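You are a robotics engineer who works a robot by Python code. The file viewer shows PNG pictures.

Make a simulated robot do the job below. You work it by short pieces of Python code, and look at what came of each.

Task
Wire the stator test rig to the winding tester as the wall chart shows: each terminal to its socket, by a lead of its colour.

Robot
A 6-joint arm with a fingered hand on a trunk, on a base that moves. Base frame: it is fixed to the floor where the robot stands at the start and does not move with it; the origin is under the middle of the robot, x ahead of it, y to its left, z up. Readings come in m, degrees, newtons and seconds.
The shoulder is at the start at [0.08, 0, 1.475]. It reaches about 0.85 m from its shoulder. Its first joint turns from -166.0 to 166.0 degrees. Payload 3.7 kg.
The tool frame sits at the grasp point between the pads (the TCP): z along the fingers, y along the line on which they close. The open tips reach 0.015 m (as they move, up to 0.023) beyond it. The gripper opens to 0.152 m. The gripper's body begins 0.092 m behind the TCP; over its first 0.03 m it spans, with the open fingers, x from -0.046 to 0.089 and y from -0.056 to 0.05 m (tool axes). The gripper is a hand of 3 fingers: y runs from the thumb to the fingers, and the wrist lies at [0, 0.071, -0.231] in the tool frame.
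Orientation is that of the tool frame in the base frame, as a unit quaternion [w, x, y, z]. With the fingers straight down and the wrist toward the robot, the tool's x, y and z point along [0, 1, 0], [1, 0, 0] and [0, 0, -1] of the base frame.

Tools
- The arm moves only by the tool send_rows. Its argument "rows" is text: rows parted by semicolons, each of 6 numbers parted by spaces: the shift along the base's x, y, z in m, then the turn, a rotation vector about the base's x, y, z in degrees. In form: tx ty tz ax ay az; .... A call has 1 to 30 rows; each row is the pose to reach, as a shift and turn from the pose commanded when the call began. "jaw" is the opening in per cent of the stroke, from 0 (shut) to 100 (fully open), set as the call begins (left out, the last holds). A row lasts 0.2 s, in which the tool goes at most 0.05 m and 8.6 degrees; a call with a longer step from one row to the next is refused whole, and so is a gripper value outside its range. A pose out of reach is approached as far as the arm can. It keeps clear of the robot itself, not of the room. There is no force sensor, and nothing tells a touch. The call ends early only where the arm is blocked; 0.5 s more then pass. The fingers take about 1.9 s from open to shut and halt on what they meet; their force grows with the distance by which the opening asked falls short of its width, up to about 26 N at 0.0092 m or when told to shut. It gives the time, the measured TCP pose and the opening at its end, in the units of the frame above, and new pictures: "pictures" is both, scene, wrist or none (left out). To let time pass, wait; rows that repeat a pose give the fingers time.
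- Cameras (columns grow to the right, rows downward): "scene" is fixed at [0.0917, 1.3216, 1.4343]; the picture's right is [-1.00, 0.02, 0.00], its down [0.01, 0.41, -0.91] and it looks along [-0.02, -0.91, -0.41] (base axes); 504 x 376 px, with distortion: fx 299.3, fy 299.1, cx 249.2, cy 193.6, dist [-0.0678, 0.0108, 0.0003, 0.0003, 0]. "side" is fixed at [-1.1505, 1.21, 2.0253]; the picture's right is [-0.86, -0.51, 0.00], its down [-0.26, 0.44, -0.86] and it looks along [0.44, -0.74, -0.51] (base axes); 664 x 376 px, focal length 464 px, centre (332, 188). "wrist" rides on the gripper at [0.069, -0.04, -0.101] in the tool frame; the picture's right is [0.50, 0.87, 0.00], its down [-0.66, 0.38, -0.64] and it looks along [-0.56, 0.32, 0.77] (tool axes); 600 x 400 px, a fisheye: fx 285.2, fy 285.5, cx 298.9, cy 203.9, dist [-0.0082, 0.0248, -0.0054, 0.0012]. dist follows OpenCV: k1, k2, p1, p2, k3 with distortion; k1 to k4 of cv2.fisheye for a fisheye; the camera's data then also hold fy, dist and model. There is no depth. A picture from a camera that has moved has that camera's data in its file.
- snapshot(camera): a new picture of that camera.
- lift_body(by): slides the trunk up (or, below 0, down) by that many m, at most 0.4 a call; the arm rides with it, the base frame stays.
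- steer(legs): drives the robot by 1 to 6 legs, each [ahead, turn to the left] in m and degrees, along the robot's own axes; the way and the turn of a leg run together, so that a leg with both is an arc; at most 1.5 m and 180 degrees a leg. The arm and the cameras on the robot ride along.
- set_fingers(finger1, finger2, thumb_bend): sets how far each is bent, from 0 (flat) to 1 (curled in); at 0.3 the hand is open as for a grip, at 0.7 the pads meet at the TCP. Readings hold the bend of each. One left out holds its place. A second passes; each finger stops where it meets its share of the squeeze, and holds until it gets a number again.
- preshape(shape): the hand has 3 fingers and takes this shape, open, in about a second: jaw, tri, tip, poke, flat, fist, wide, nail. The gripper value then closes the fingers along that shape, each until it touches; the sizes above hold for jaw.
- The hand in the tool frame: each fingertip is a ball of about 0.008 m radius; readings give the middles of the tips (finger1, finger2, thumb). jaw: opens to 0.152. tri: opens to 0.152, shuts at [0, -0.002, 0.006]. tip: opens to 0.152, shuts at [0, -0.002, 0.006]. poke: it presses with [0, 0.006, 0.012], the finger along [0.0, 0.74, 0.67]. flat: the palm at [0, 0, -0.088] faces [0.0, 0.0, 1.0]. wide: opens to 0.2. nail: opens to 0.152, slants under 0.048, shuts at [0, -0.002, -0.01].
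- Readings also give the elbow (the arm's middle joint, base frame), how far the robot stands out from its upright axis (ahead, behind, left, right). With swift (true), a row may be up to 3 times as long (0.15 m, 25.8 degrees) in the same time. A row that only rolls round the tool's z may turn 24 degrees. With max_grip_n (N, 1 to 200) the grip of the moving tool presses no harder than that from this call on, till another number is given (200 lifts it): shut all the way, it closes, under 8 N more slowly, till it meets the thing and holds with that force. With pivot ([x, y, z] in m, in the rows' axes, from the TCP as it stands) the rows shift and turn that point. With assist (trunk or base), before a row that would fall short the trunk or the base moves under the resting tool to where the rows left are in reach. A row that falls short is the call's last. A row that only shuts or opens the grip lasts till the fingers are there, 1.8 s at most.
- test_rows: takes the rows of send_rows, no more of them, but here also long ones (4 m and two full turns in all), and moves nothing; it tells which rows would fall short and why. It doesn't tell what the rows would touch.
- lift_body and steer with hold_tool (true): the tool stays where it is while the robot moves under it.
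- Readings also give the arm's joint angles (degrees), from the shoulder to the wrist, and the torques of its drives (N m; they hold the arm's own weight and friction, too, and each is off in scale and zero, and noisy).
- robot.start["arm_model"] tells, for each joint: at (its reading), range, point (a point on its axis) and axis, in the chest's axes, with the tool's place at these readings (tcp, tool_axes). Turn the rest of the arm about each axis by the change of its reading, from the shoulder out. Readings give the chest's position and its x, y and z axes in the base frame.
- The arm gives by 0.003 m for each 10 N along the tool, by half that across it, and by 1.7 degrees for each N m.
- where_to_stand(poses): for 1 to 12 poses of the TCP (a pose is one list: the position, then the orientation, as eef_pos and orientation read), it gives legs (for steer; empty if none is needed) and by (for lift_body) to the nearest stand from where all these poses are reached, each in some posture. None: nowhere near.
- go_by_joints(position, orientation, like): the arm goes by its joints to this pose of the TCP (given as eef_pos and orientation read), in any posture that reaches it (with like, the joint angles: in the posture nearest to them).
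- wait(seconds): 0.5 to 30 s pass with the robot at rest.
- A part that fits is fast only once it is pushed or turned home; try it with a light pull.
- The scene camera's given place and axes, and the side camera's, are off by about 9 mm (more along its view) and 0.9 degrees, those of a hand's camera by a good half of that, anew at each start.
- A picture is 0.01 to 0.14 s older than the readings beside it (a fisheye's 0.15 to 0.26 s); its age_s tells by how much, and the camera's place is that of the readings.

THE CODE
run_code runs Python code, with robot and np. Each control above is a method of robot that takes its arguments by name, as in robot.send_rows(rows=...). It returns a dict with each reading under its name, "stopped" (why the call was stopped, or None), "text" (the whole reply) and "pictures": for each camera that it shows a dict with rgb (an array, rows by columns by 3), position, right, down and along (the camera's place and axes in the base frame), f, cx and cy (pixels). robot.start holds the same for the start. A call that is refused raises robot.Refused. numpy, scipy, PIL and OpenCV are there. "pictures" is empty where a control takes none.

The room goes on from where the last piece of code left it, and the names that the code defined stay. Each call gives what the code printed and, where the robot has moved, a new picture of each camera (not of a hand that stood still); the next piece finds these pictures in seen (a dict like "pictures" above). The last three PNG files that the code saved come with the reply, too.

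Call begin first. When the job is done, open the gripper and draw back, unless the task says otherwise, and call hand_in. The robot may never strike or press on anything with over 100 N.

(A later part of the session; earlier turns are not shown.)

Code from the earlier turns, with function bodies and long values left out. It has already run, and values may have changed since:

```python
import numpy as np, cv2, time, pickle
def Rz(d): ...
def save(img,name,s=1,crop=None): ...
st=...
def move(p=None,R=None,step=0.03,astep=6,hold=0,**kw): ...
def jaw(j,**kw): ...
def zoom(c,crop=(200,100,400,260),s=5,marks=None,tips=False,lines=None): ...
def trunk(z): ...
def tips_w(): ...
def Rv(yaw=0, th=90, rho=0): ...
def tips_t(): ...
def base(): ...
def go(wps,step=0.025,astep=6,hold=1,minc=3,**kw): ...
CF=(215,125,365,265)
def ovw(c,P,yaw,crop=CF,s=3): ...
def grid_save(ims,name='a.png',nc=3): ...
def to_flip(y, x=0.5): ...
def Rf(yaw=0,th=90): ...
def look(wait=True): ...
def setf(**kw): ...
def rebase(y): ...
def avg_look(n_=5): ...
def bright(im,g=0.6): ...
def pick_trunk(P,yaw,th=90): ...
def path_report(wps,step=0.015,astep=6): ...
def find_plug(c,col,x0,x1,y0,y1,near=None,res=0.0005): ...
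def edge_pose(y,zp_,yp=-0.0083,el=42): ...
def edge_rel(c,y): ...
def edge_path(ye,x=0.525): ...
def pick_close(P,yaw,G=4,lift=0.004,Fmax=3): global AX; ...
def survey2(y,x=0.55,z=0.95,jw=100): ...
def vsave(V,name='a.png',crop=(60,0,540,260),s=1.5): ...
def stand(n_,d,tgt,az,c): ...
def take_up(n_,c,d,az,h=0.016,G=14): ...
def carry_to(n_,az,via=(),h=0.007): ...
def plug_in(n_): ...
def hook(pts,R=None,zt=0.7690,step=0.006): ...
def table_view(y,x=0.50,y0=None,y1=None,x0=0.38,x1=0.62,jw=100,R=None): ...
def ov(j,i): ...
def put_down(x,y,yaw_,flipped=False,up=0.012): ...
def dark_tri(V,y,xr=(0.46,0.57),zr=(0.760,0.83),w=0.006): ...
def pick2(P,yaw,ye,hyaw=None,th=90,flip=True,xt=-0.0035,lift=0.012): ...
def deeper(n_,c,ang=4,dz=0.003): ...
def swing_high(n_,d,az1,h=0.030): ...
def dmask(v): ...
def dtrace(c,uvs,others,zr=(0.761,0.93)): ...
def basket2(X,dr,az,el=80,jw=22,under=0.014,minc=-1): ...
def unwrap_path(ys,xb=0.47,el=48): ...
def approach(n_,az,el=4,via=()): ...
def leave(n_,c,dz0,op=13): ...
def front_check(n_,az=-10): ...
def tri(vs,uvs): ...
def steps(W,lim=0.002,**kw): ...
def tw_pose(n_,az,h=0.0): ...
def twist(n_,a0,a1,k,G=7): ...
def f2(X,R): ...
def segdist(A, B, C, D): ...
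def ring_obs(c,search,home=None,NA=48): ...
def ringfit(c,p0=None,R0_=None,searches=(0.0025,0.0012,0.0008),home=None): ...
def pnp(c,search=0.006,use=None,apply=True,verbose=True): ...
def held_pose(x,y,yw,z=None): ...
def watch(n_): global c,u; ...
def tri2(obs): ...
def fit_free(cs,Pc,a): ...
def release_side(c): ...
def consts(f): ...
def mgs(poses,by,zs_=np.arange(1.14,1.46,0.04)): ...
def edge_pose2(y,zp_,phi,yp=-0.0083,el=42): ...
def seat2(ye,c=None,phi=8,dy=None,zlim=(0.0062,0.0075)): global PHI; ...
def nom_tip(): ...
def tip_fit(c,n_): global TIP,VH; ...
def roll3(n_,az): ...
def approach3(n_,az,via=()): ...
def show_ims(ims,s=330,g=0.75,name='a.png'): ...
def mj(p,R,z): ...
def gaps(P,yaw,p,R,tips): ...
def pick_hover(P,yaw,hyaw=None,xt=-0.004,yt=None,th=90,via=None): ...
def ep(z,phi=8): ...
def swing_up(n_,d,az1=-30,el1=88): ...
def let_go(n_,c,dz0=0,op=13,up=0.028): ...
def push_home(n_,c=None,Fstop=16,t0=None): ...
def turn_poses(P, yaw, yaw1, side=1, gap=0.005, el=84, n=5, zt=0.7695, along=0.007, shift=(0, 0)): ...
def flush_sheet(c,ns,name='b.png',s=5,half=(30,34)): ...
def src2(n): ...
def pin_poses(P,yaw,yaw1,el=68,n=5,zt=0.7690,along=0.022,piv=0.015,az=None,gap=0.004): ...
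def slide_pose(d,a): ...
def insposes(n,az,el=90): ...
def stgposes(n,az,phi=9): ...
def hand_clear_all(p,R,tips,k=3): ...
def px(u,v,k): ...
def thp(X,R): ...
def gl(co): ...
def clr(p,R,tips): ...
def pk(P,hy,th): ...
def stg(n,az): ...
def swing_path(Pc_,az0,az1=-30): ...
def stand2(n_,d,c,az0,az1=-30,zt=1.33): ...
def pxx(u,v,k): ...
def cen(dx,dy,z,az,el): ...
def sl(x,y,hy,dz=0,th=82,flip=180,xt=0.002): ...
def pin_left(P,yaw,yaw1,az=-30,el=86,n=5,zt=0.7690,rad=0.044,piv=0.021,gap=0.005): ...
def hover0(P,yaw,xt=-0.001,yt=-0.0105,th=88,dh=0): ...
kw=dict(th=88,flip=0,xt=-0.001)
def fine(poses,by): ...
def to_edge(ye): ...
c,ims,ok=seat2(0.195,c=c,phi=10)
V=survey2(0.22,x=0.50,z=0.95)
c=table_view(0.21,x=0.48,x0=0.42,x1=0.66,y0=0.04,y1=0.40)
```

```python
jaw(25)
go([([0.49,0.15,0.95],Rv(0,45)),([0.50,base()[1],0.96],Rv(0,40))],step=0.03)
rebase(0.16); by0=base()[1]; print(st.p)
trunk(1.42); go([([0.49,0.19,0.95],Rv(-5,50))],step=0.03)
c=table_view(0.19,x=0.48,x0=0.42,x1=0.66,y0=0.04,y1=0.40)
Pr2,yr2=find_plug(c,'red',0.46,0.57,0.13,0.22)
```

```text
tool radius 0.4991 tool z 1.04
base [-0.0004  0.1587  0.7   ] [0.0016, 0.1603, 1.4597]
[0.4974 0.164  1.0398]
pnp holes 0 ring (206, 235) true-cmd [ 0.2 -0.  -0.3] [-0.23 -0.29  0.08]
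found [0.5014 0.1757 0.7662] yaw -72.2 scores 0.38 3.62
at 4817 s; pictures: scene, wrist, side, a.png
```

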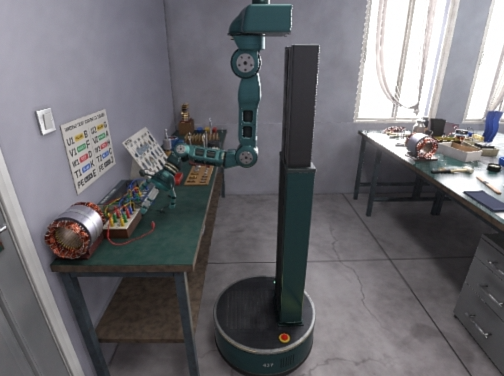

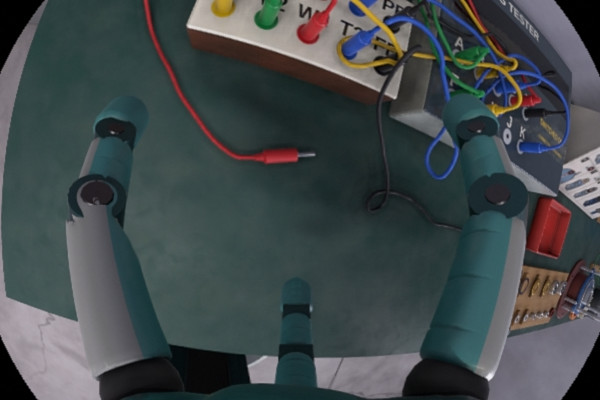

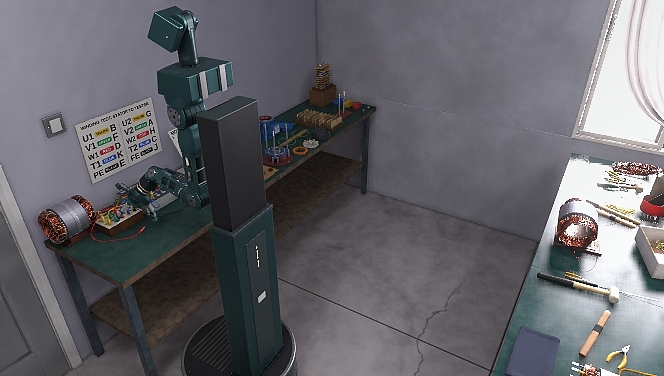

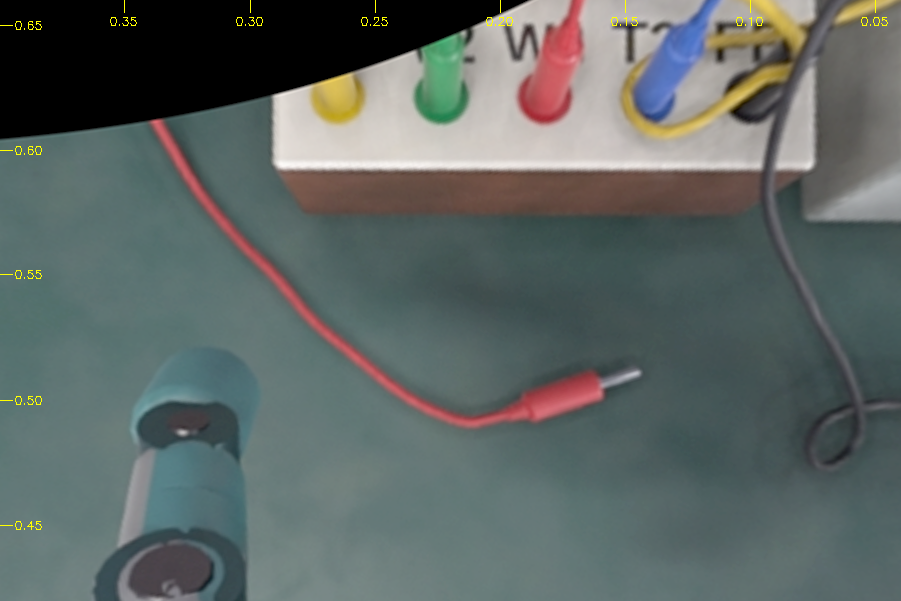

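```python
jaw(20); P,yaw=Pr2,yr2
c,P,yaw=hover0(P,yaw,dh=2); i0=ovw(c,P,yaw)
c,ims,held=pick_close(P,yaw,lift=0.002)
zt0=(st.p+st.R@[-0.001,-0.0105,0.006])[2]; print(zt0,tips_w()[:,2])
W=[sl(0.46,0.165,-58,0.002,**kw),sl(0.435,0.15,-35,0.002,**kw),sl(0.46,0.15,-10,0.002,**kw),sl(0.495,0.16,12,0.002,**kw),sl(0.503,0.162,-6,0.0,**kw)]
path_report(W); ims=[]
if held:
    for w in W:
        go([w],step=0.007,astep=4,minc=0); c=look(); ims.append(cv2.resize(bright(c['rgb'],0.7),(450,300))); print(tips_t())
        if c['tips'][2,1]>-0.0165: print('LOST'); break
    move(st.p+[0,0,0.7695-tips_w()[:,2].mean()],hold=1)
    setf(finger1=0.69,finger2=0.69,thumb_bend=0.605)
    move(st.p+[-0.005,0,0.03],step=0.006,hold=1); ims.append(cv2.resize(bright(look()['rgb'],0.7),(450,300)))
    grid_save(ims,'b.png',nc=3)
    c=table_view(0.19,x=0.48,x0=0.38,x1=0.62,y0=0.04,y1=0.40)
    Pr2,yr2=find_plug(c,'red',0.46,0.55,0.11,0.21)
```

```text
[('table', 11.8, 'dist1'), ('box', 24.5, 'kn2')]
pnp holes 0 ring (73, 77) true-cmd [ 1.9  0.2 -0.5] [ 0.32 -0.16  0.08]
plug [0.5025 0.1759 0.7662] yaw -70.5 score 3.11
down at 0.7684705658333717 [0.7691 0.7686 0.7684] [-2.5  0.9  6.1]
plug [0.5014 0.1753 0.7662] yaw -71.3 score 3.14 tool [ -0.6 -10.9   9.2]
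[[7.1, 4.0, 6.4], [-5.6, 3.4, 6.7], [0.1, -19.4, 5.1]]
[[7.1, 4.0, 6.4], [-5.6, 3.4, 6.7], [0.1, -19.4, 5.1]]
HELD
0.7729356663366691 [0.772  0.7714 0.7731]
margins [31, 51, 46, 38, 31, 30, 37] jump 9 (13.9, 'dist1', 'table')
[[7.1, 4.0, 6.4], [-5.6, 3.4, 6.7], [0.1, -19.4, 5.1]]
[[7.1, 4.0, 6.4], [-5.6, 3.4, 6.7], [0.1, -19.4, 5.1]]
[[7.1, 4.0, 6.4], [-5.6, 3.4, 6.7], [0.1, -19.4, 5.1]]
[[7.1, 4.0, 6.4], [-5.6, 3.4, 6.7], [0.1, -19.4, 5.1]]
[[7.1, 4.0, 6.4], [-5.6, 3.4, 6.7], [0.1, -19.4, 5.1]]
pnp holes 0 ring (209, 237) true-cmd [-0.1 -1.5  0.8] [0.07 0.13 0.02]
found [0.5036 0.1598 0.7662] yaw -36.3 scores 0.39 3.49
at 4855 s; pictures: scene, wrist, side, b.png, a.png
```

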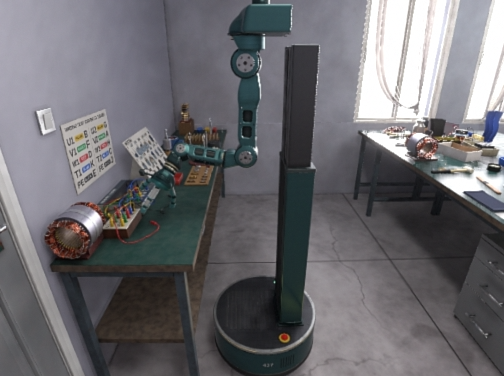

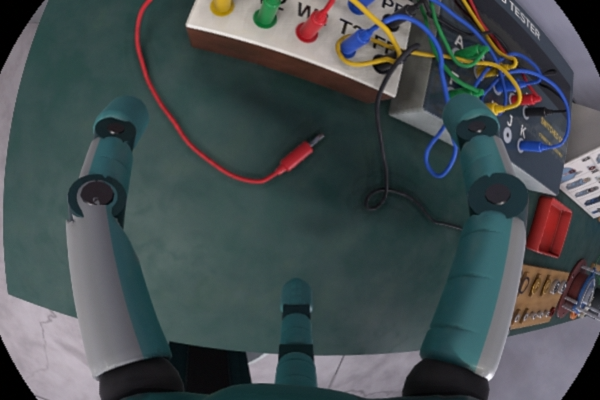

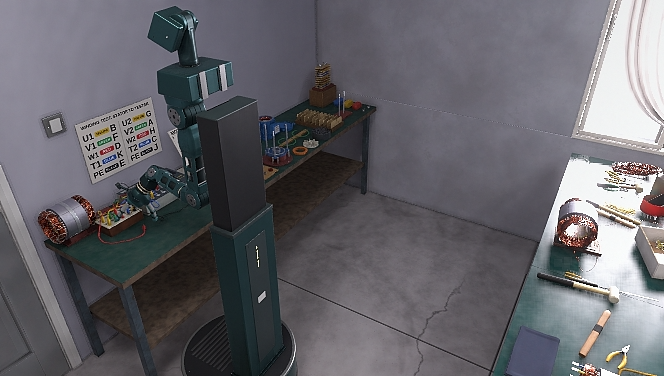

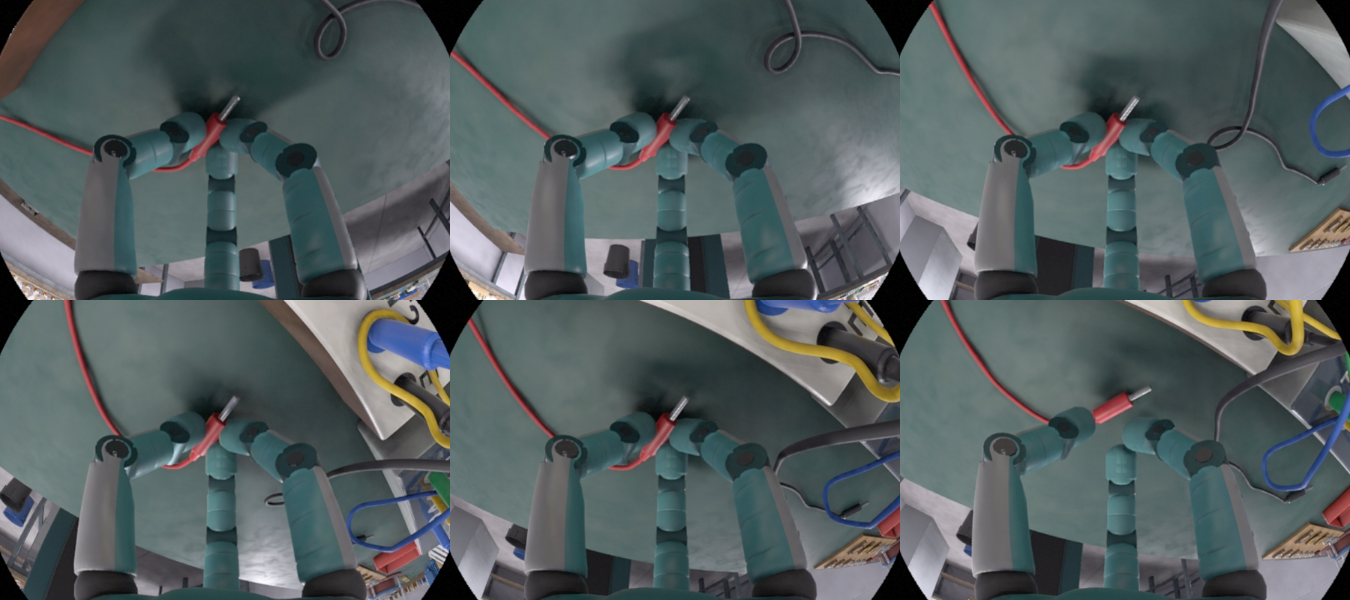

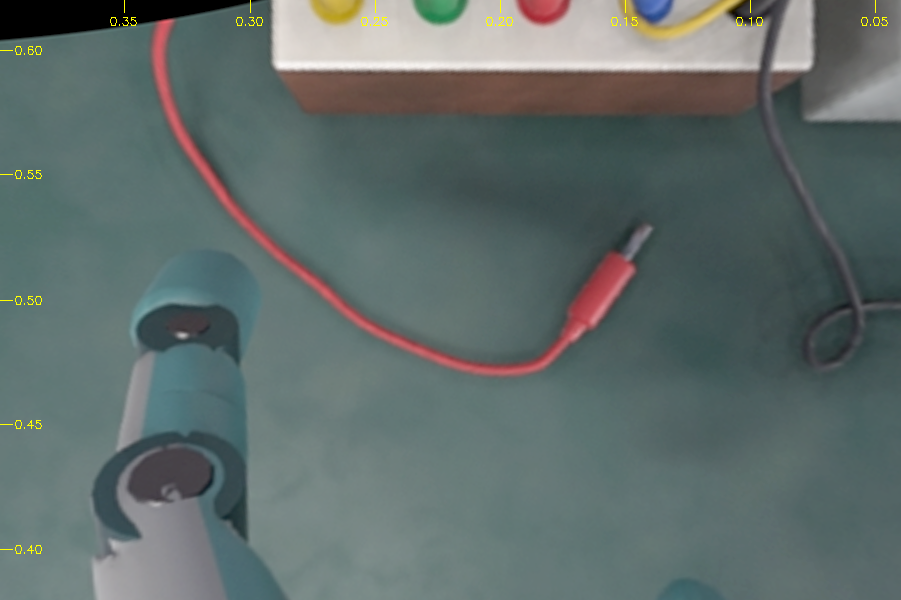

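```python
P,yaw=Pr2,yr2
print([(hy,th,fine(pk(P,hy,th),by0)) for hy in (-36,-32,-28) for th in (87,84)])
jaw(20); to_flip(0.17); print(pick_trunk(P,-31,84))
c,P,yaw=pick_hover(P,yaw,hyaw=-31,xt=-0.005,via=[(np.array([P[0]-0.01,P[1],0.83]),Rf(-12,70))],th=84); i0=ovw(c,P,yaw)
c,ims,held=pick_close(P,yaw,Fmax=3)
move(st.p+[0,0,0.008],step=0.005,hold=1); c=look(); print(tips_t()); ims.append(zoom(c,CF,3))
grid_save([bright(cv2.resize(i,(270,252)),0.7) for i in [i0]+ims],nc=5)
path_report(edge_path(0.25),step=0.008,astep=4); print(src2('edge_pose'),src2('edge_offset'))
```

```text
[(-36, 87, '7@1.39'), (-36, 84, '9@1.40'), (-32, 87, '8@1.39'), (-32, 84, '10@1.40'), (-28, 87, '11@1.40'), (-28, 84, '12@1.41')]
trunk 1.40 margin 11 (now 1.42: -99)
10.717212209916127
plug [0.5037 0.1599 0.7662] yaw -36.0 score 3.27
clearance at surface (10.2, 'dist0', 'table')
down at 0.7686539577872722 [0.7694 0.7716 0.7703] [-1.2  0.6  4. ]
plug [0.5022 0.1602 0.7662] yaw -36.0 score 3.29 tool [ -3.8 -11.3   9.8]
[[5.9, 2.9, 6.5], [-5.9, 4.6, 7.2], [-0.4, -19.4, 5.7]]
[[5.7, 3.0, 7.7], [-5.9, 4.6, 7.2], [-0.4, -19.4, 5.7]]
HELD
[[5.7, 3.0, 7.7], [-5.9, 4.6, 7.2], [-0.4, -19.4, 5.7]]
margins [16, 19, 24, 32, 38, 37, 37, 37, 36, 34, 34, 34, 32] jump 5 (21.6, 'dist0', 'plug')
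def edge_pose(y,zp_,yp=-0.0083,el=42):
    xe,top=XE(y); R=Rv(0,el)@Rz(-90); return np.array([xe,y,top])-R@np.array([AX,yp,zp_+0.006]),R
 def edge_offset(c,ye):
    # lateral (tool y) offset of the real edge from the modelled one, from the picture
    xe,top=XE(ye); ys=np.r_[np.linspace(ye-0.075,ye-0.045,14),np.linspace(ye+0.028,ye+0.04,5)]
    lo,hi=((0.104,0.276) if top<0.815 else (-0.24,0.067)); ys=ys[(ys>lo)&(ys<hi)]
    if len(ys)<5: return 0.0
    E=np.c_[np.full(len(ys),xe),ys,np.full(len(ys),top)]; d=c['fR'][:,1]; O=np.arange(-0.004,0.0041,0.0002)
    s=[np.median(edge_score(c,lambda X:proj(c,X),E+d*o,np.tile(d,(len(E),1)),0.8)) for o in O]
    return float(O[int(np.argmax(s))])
at 4883 s; pictures: scene, wrist, side, a.png
```

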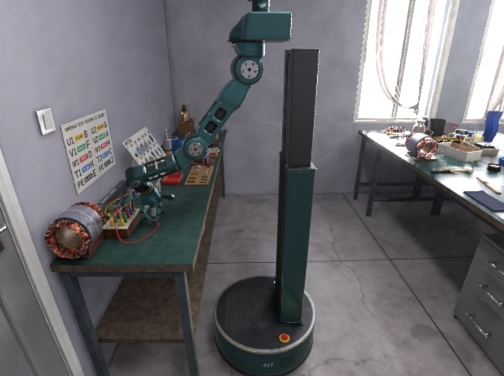

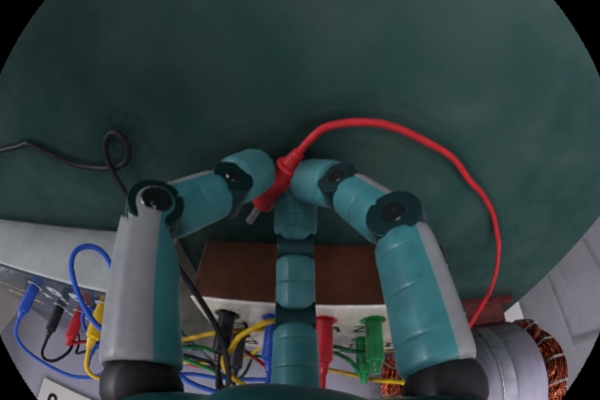

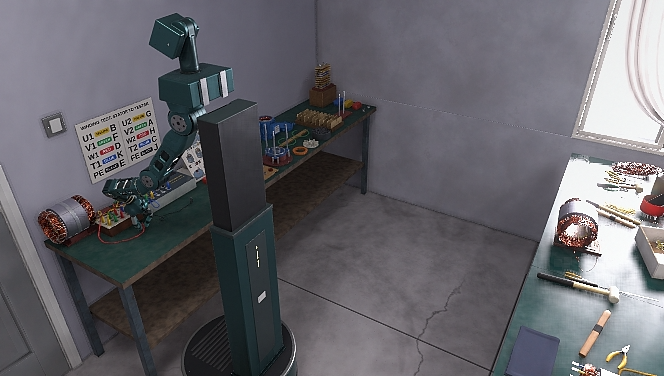

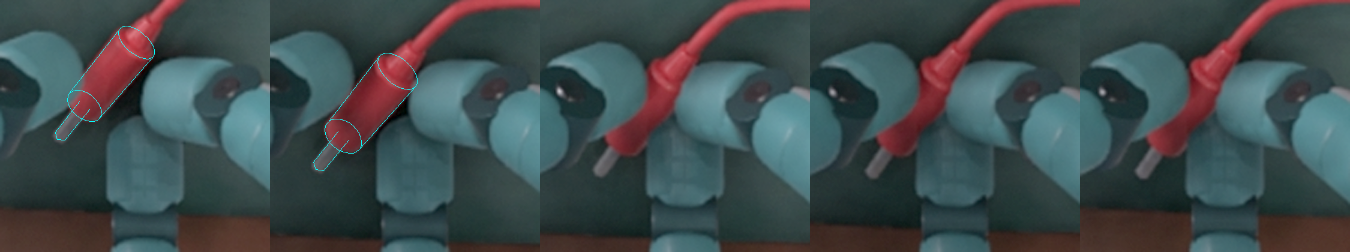

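```python
ims=[]
for w in edge_path(0.25):
    go([w],step=0.007,astep=4,minc=1); c=look(); ims.append(cv2.resize(bright(c['rgb'],0.7),(450,300))); print(tips_t())
    if c['tips'][2,1]>-0.0186: print('TWISTING'); break
else: print(edge_rel(c,0.25))
ims.append(cv2.resize(bright(zoom(c,(210,120,390,240),2.5),0.7),(450,300))); grid_save(ims,nc=3)
```

```text
[[5.7, 3.0, 7.7], [-6.2, 4.4, 8.1], [-0.1, -19.2, 5.2]]
[[5.7, 3.0, 7.7], [-6.2, 4.4, 8.1], [-0.1, -19.2, 5.2]]
[[5.7, 3.0, 7.7], [-6.2, 4.4, 8.1], [-0.1, -19.2, 5.2]]
[[5.7, 3.0, 7.7], [-6.2, 4.4, 8.1], [-0.1, -19.2, 5.2]]
[[5.7, 3.0, 7.7], [-6.2, 4.4, 8.1], [-0.1, -19.2, 5.2]]
[-8.9 25.8]
at 4895 s; pictures: scene, wrist, side, a.png
```

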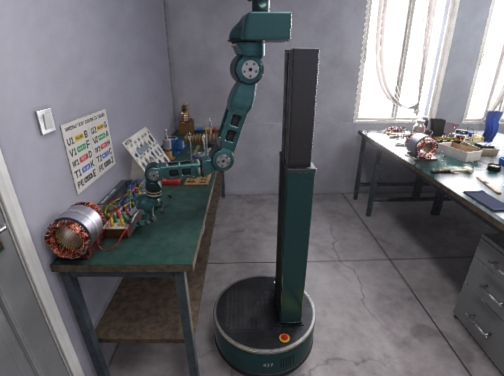

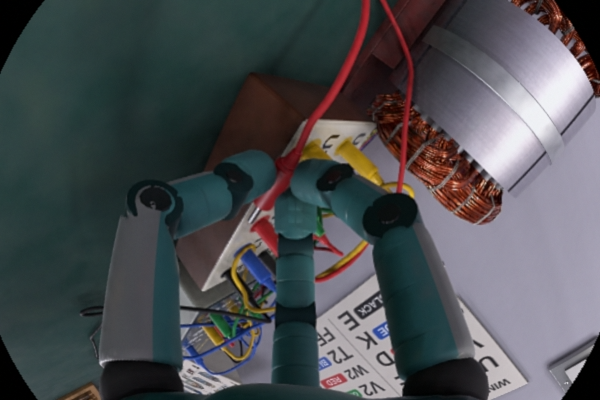

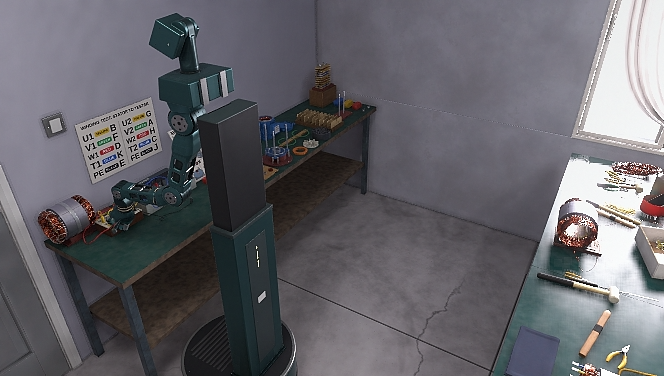

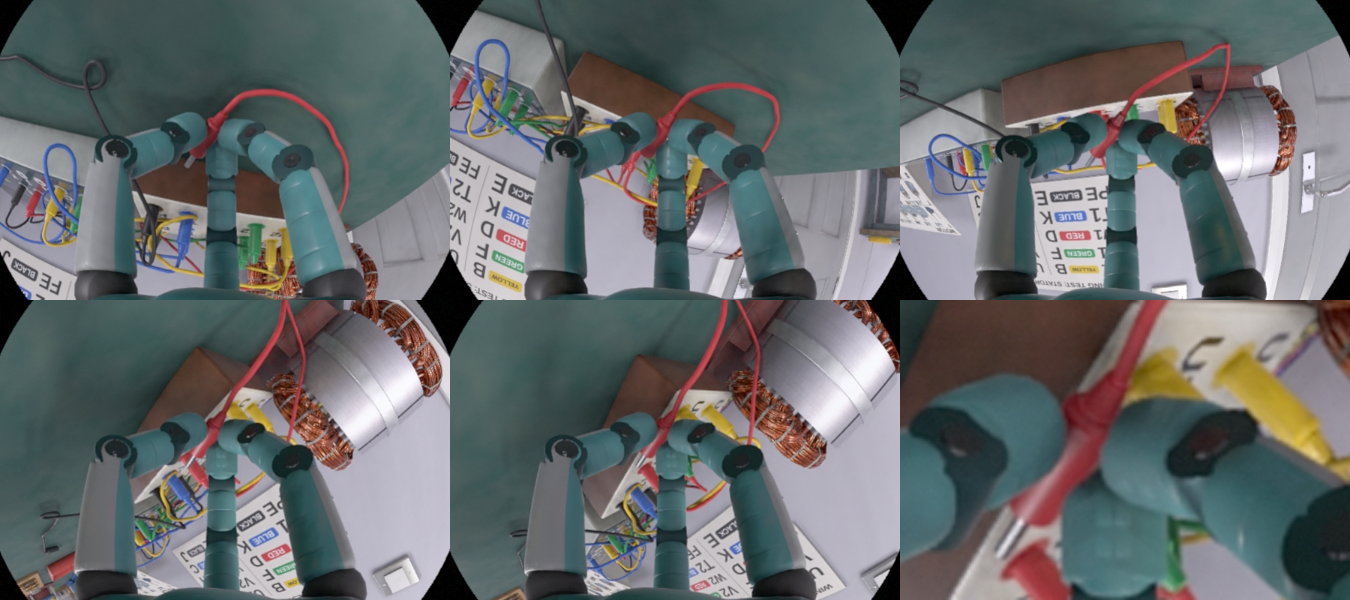

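```python
ims=[]
for zp in (0.019,0.0155,0.013):
    go([edge_pose(0.25,zp)],step=0.003,astep=3,minc=0); c=look(); ims.append(bright(zoom(c,(210,100,390,240),2),0.7)); print(tips_t(),edge_rel(c,0.25))
    if c['tips'][2,1]>-0.0184: print('TWISTING'); break
grid_save(ims,nc=3)
```

```text
[[5.7, 3.0, 7.7], [-6.2, 4.4, 8.1], [-0.1, -19.2, 5.2]] [-8.9 24.7]
[[5.7, 3.0, 7.7], [-6.2, 4.4, 8.1], [-0.1, -19.2, 5.2]] [-8.9 21.3]
[[6.3, 3.4, 8.0], [-6.2, 4.4, 8.1], [-0.1, -19.2, 5.2]] [-8.7 18.9]
at 4898 s; pictures: scene, wrist, side, a.png
```

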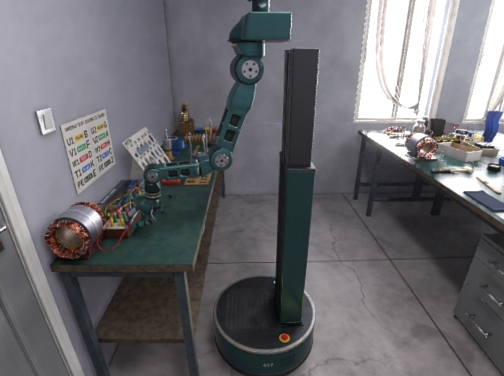

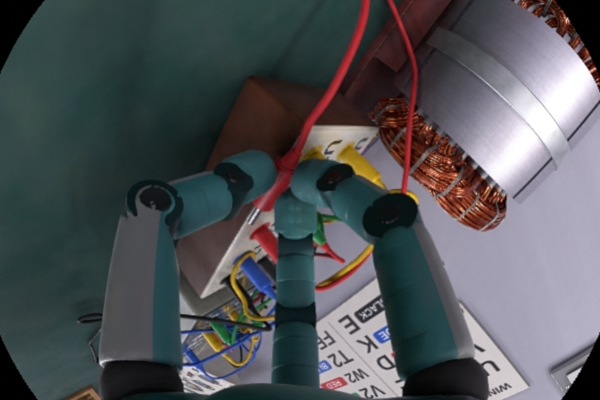

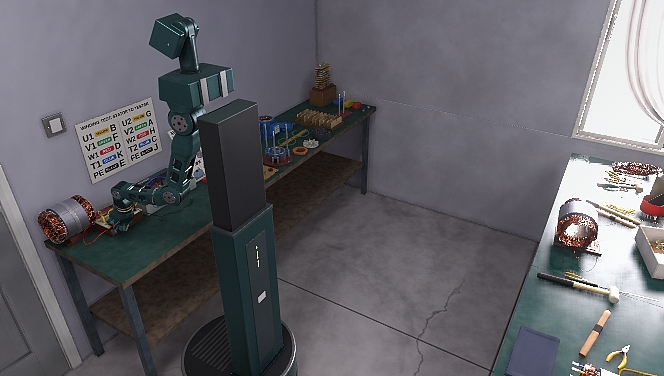

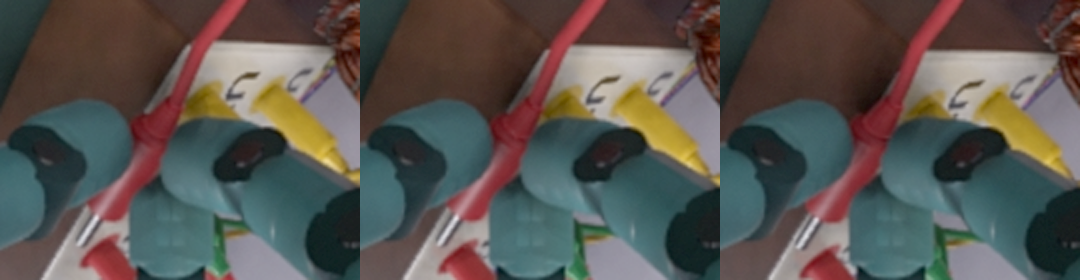

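```python
c,ims,ok=seat2(0.25,c=c,phi=9)
grid_save([bright(cv2.resize(i,(330,308)),0.7) for i in ims],nc=4); print(ok)
```

```text
edge offset -1.6 rel -0.4
z 10.5 [ 0.1  0.9 -4.4] [[5.5, 2.8, 7.7], [-6.2, 4.4, 8.1], [0.6, -18.5, 5.0]]
contact at 12.7
to 7.5
[[5.8, 2.7, 7.3], [-6.6, 3.8, 7.4], [0.3, -20.1, 4.8]]
SEATED gap 23.3
True
at 4906 s; pictures: scene, wrist, side, a.png
```

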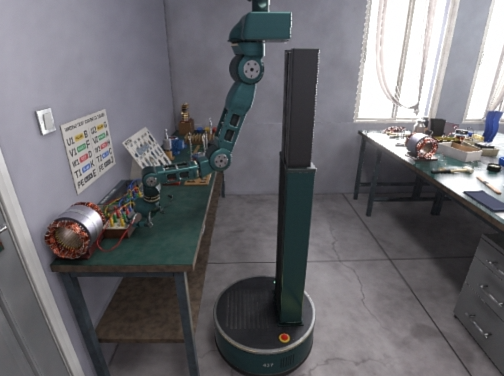

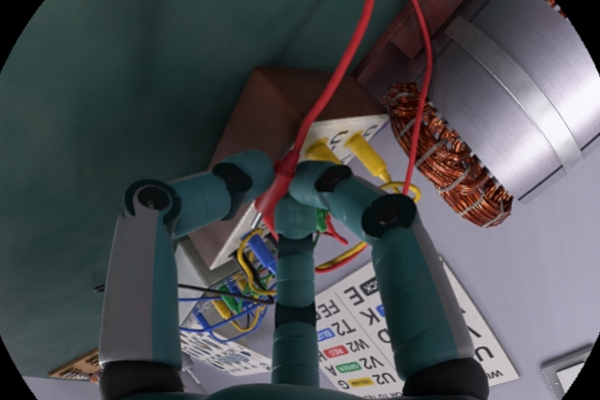

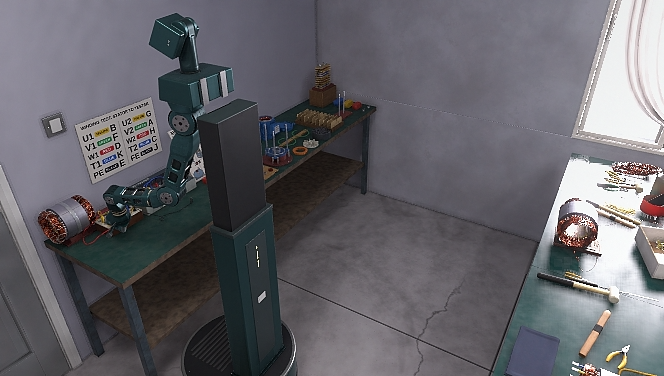

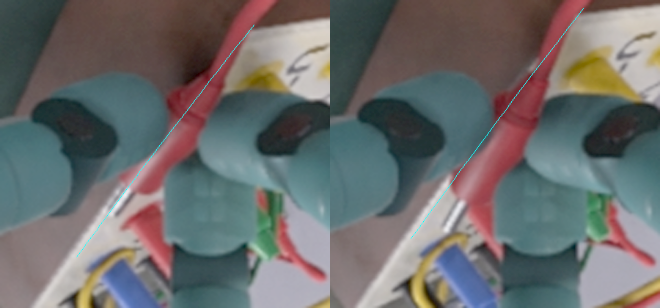

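```python
move(st.p+[-0.012,0,0.005],step=0.005); trunk(1.33)
W=[([0.535,0.245,0.865],Rv(0,35)@Rz(-85)),([0.53,0.23,0.92],Rv(0,24)@Rz(-45)),([0.53,0.18,0.965],Rv(0,16)),([0.53,0.10,0.97],Rv(0,14)),([0.53,0.03,0.95],Rv(0,12))]
path_report(W); ims=[]
for w in W:
    go([w],step=0.012,astep=5,minc=1); c=look(); ims.append(cv2.resize(bright(c['rgb'],0.8),(480,320))); dd=(np.array(st.r['eef_pos'])-st.p)*1000; print(dd.round(1),tips_t())
    if c['tips'][2,1]>-0.0184 or np.linalg.norm(dd)>4: print('CHECK'); break
grid_save(ims,nc=3)
```

```text
margins [15, 21, 28, 28, 28, 29, 31, 33, 37, 32] jump 5 (40.0, 'dist0', 'plug')
[-0.4 -0.3 -1. ] [[5.8, 2.7, 7.3], [-6.6, 3.8, 7.4], [0.3, -20.1, 4.8]]
[-0.3  0.7 -1.2] [[5.8, 2.7, 7.3], [-6.6, 3.8, 7.4], [0.3, -20.1, 4.8]]
[-0.8 -0.3 -1.8] [[5.8, 2.7, 7.3], [-6.6, 3.8, 7.4], [0.3, -20.1, 4.8]]
[ 0.8 -0.7 -2.2] [[5.8, 2.7, 7.3], [-6.6, 3.8, 7.4], [0.3, -20.1, 4.8]]
[-1.1 -0.5 -0.9] [[5.8, 2.7, 7.3], [-6.6, 3.8, 7.4], [-0.1, -19.4, 5.0]]
at 4921 s; pictures: scene, wrist, side, a.png
```

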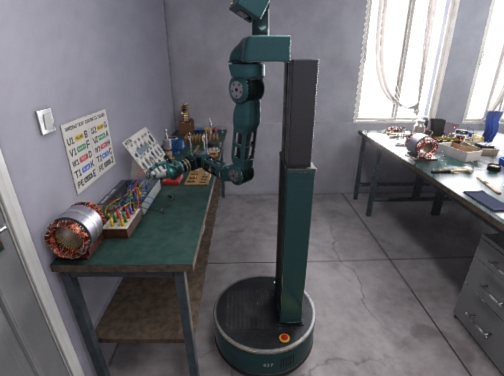

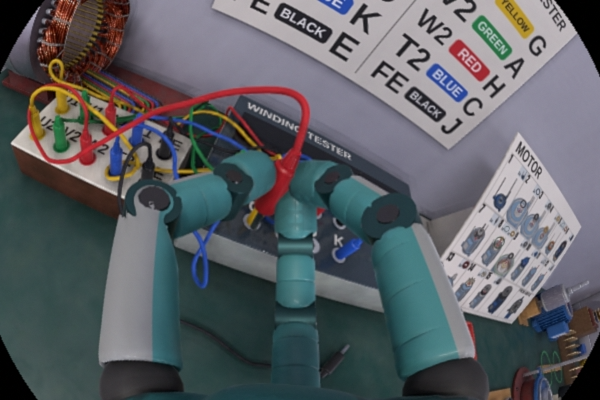

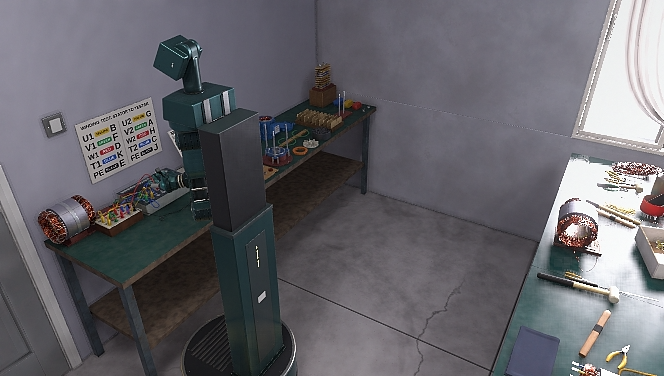

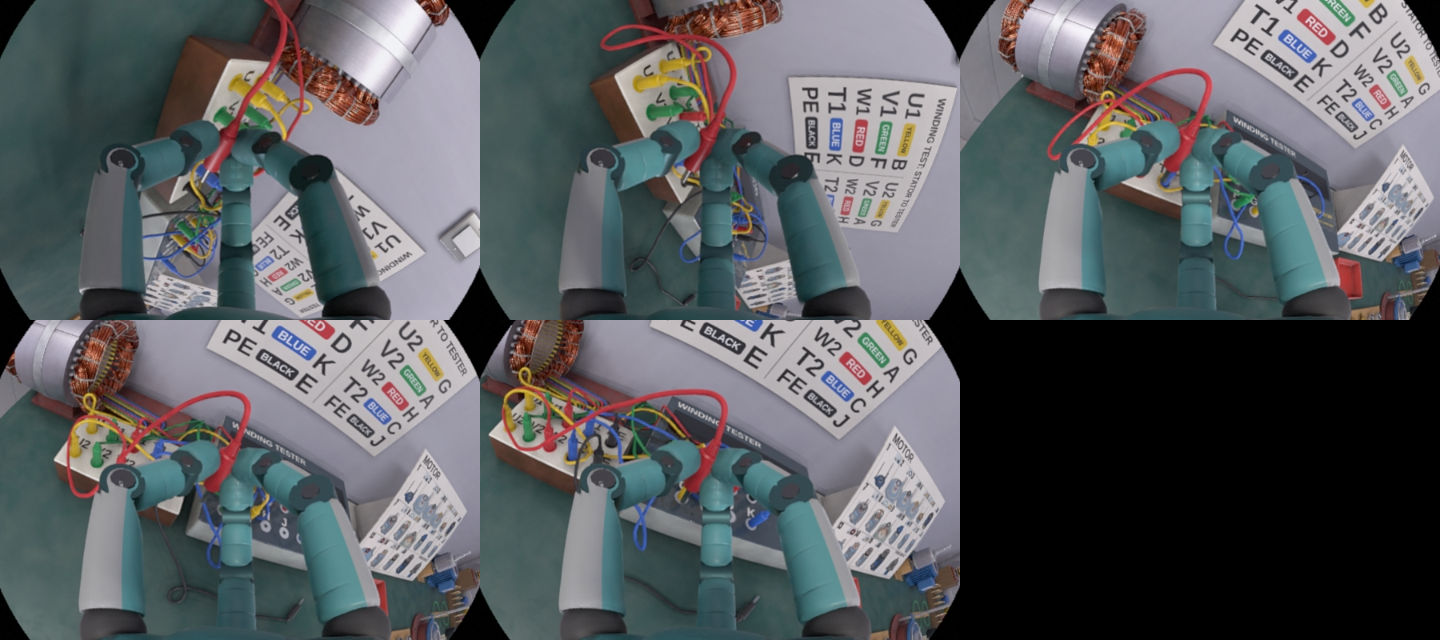

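```python
c=avg_look(3); pnp(c); save(np.hstack([bright(zoom(c,(0,50,200,220),4),0.8),cv2.resize(bright(zoom(c,(230,120,350,240),4),0.8),(680,680))]),'a.png')
```

```text
pnp holes 0 ring (203, 230) true-cmd [ 0.4 -0.1 -0.7] [-0.32  0.12 -0.27]
at 4924 s; pictures: scene, wrist, side, a.png
```

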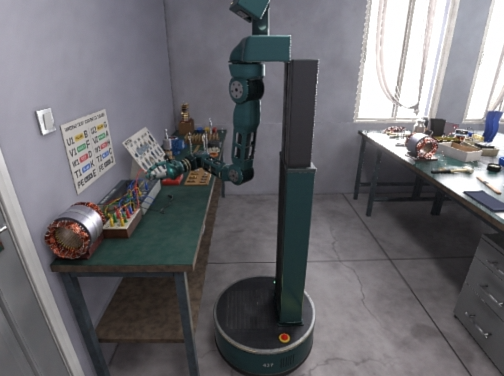

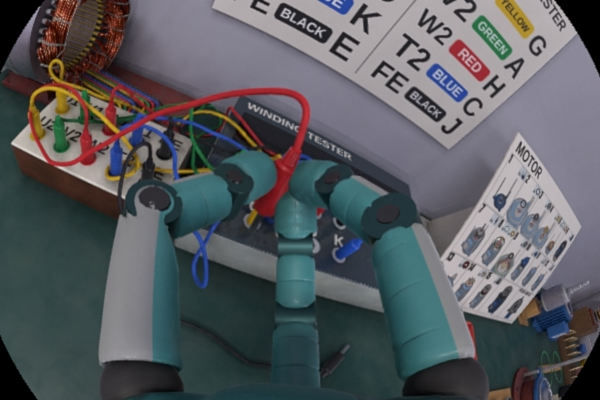

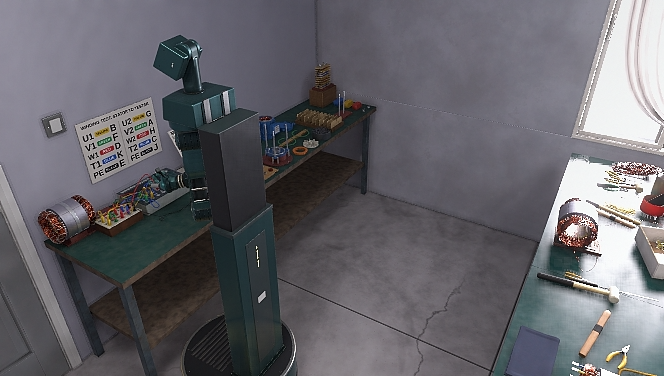

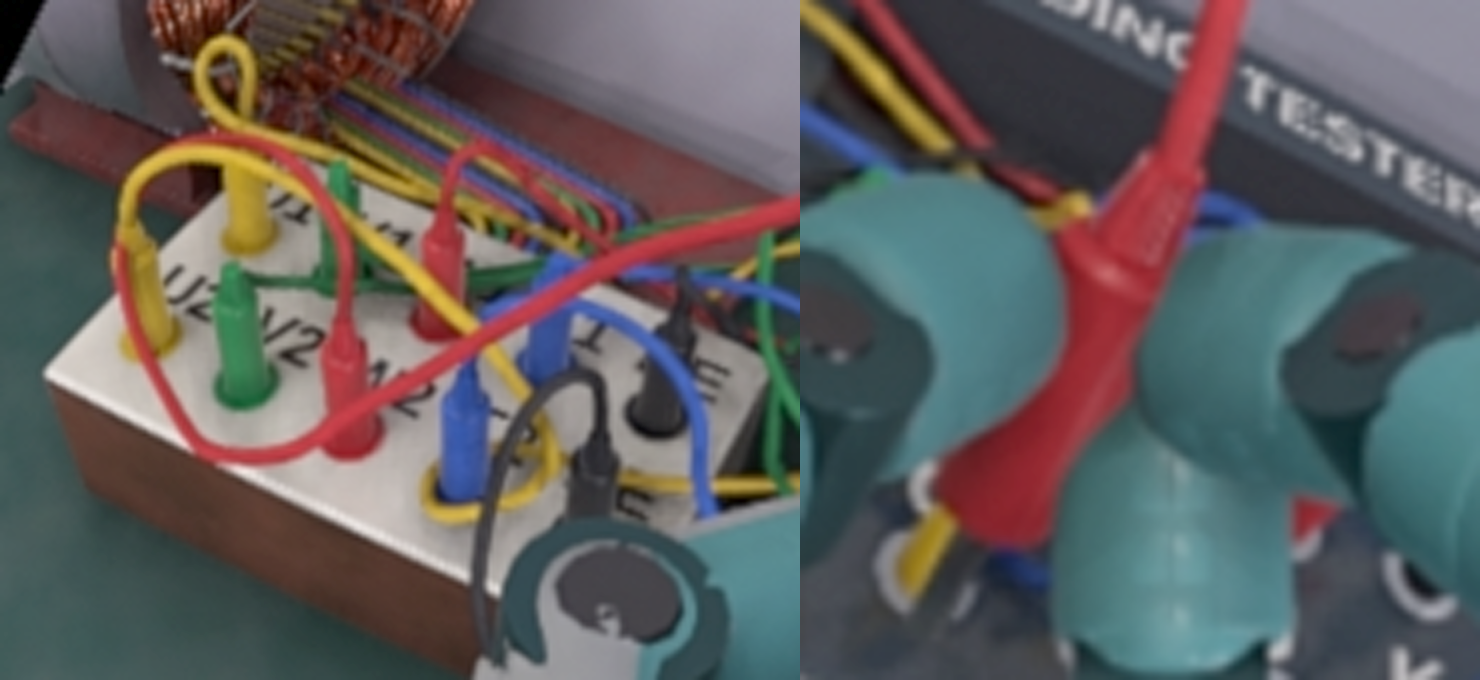

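```python
trunk(1.44)
W=[([0.545,0.10,1.02],Rv(0,16)),([0.565,0.15,1.08],Rv(0,16)),([0.575,0.17,1.12],Rv(0,16))]
path_report(W); ims=[]
for w in W:
    go([w],step=0.012,astep=5,minc=1); c=look(); ims.append(cv2.resize(bright(c['rgb'],0.8),(480,320))); dd=(np.array(st.r['eef_pos'])-st.p)*1000; print(dd.round(1),tips_t())
    if c['tips'][2,1]>-0.0184 or np.linalg.norm(dd)>4: print('CHECK'); break
grid_save(ims,nc=3)
s1=robot.snapshot(camera='scene')['pictures']['scene']['rgb']; save(cv2.resize(s1[110:260,60:220],None,fx=5,fy=5,interpolation=cv2.INTER_CUBIC),'b.png')
```

```text
margins [36, 40, 44, 42, 36, 31] jump 5 (105.2, 'dist1', 'plug')
[-1.7  2.1  1.6] [[5.7, 2.8, 7.3], [-6.2, 2.4, 6.4], [-0.2, -7.0, 5.5]]
CHECK
at 4932 s; pictures: scene, wrist, side, a.png, b.png
```

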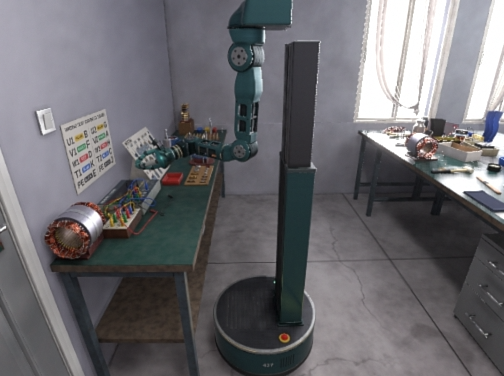

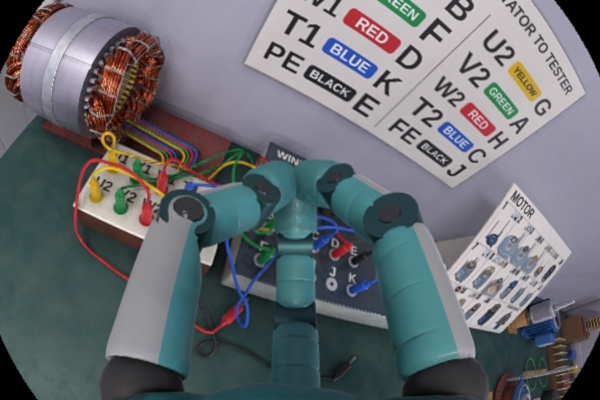

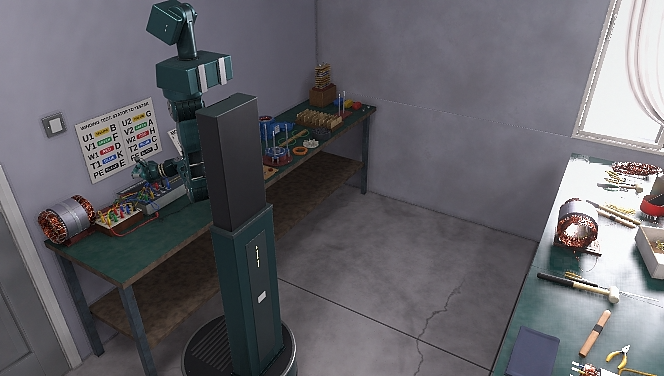

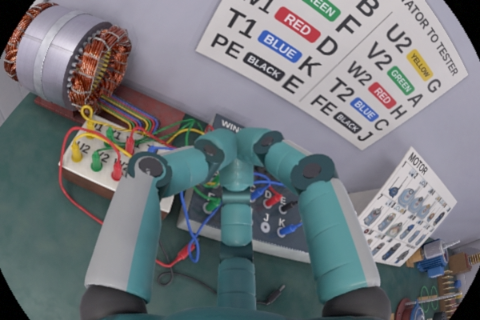

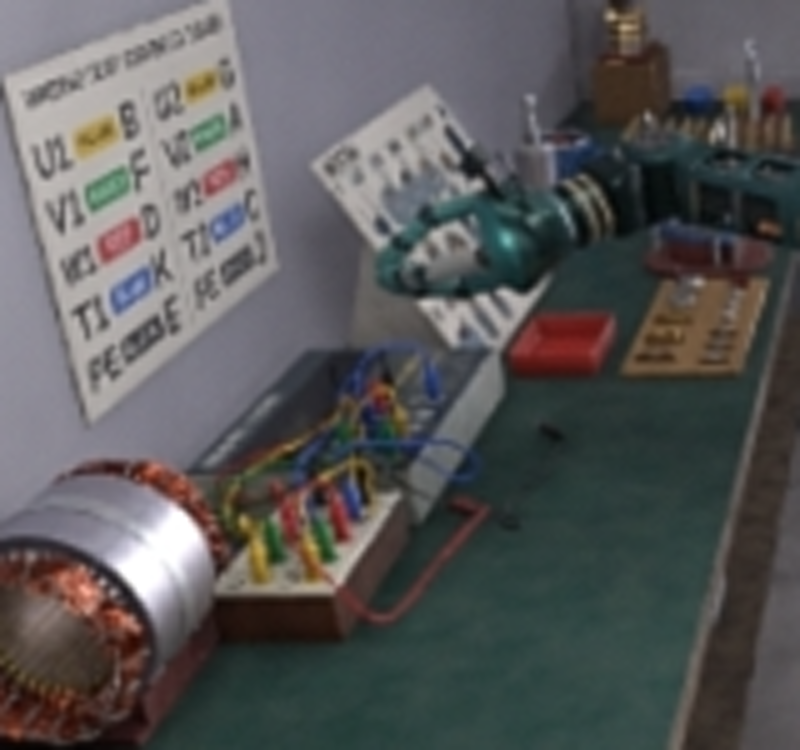

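```python
go([([0.51,0.12,0.97],Rv(0,30))],step=0.03); trunk(1.38)
V=survey2(0.15,x=0.50,z=0.95); vsave(V,'b.png',crop=(60,0,460,260),s=1.7)
c=table_view(0.13,x=0.48,x0=0.42,x1=0.66,y0=-0.06,y1=0.34)
```

```text
pnp holes 0 ring (246, 275) true-cmd [1.4 0.7 0.8] [-0.29 -0.07  0.01]
at 4943 s; pictures: scene, wrist, side, b.png, a.png
```

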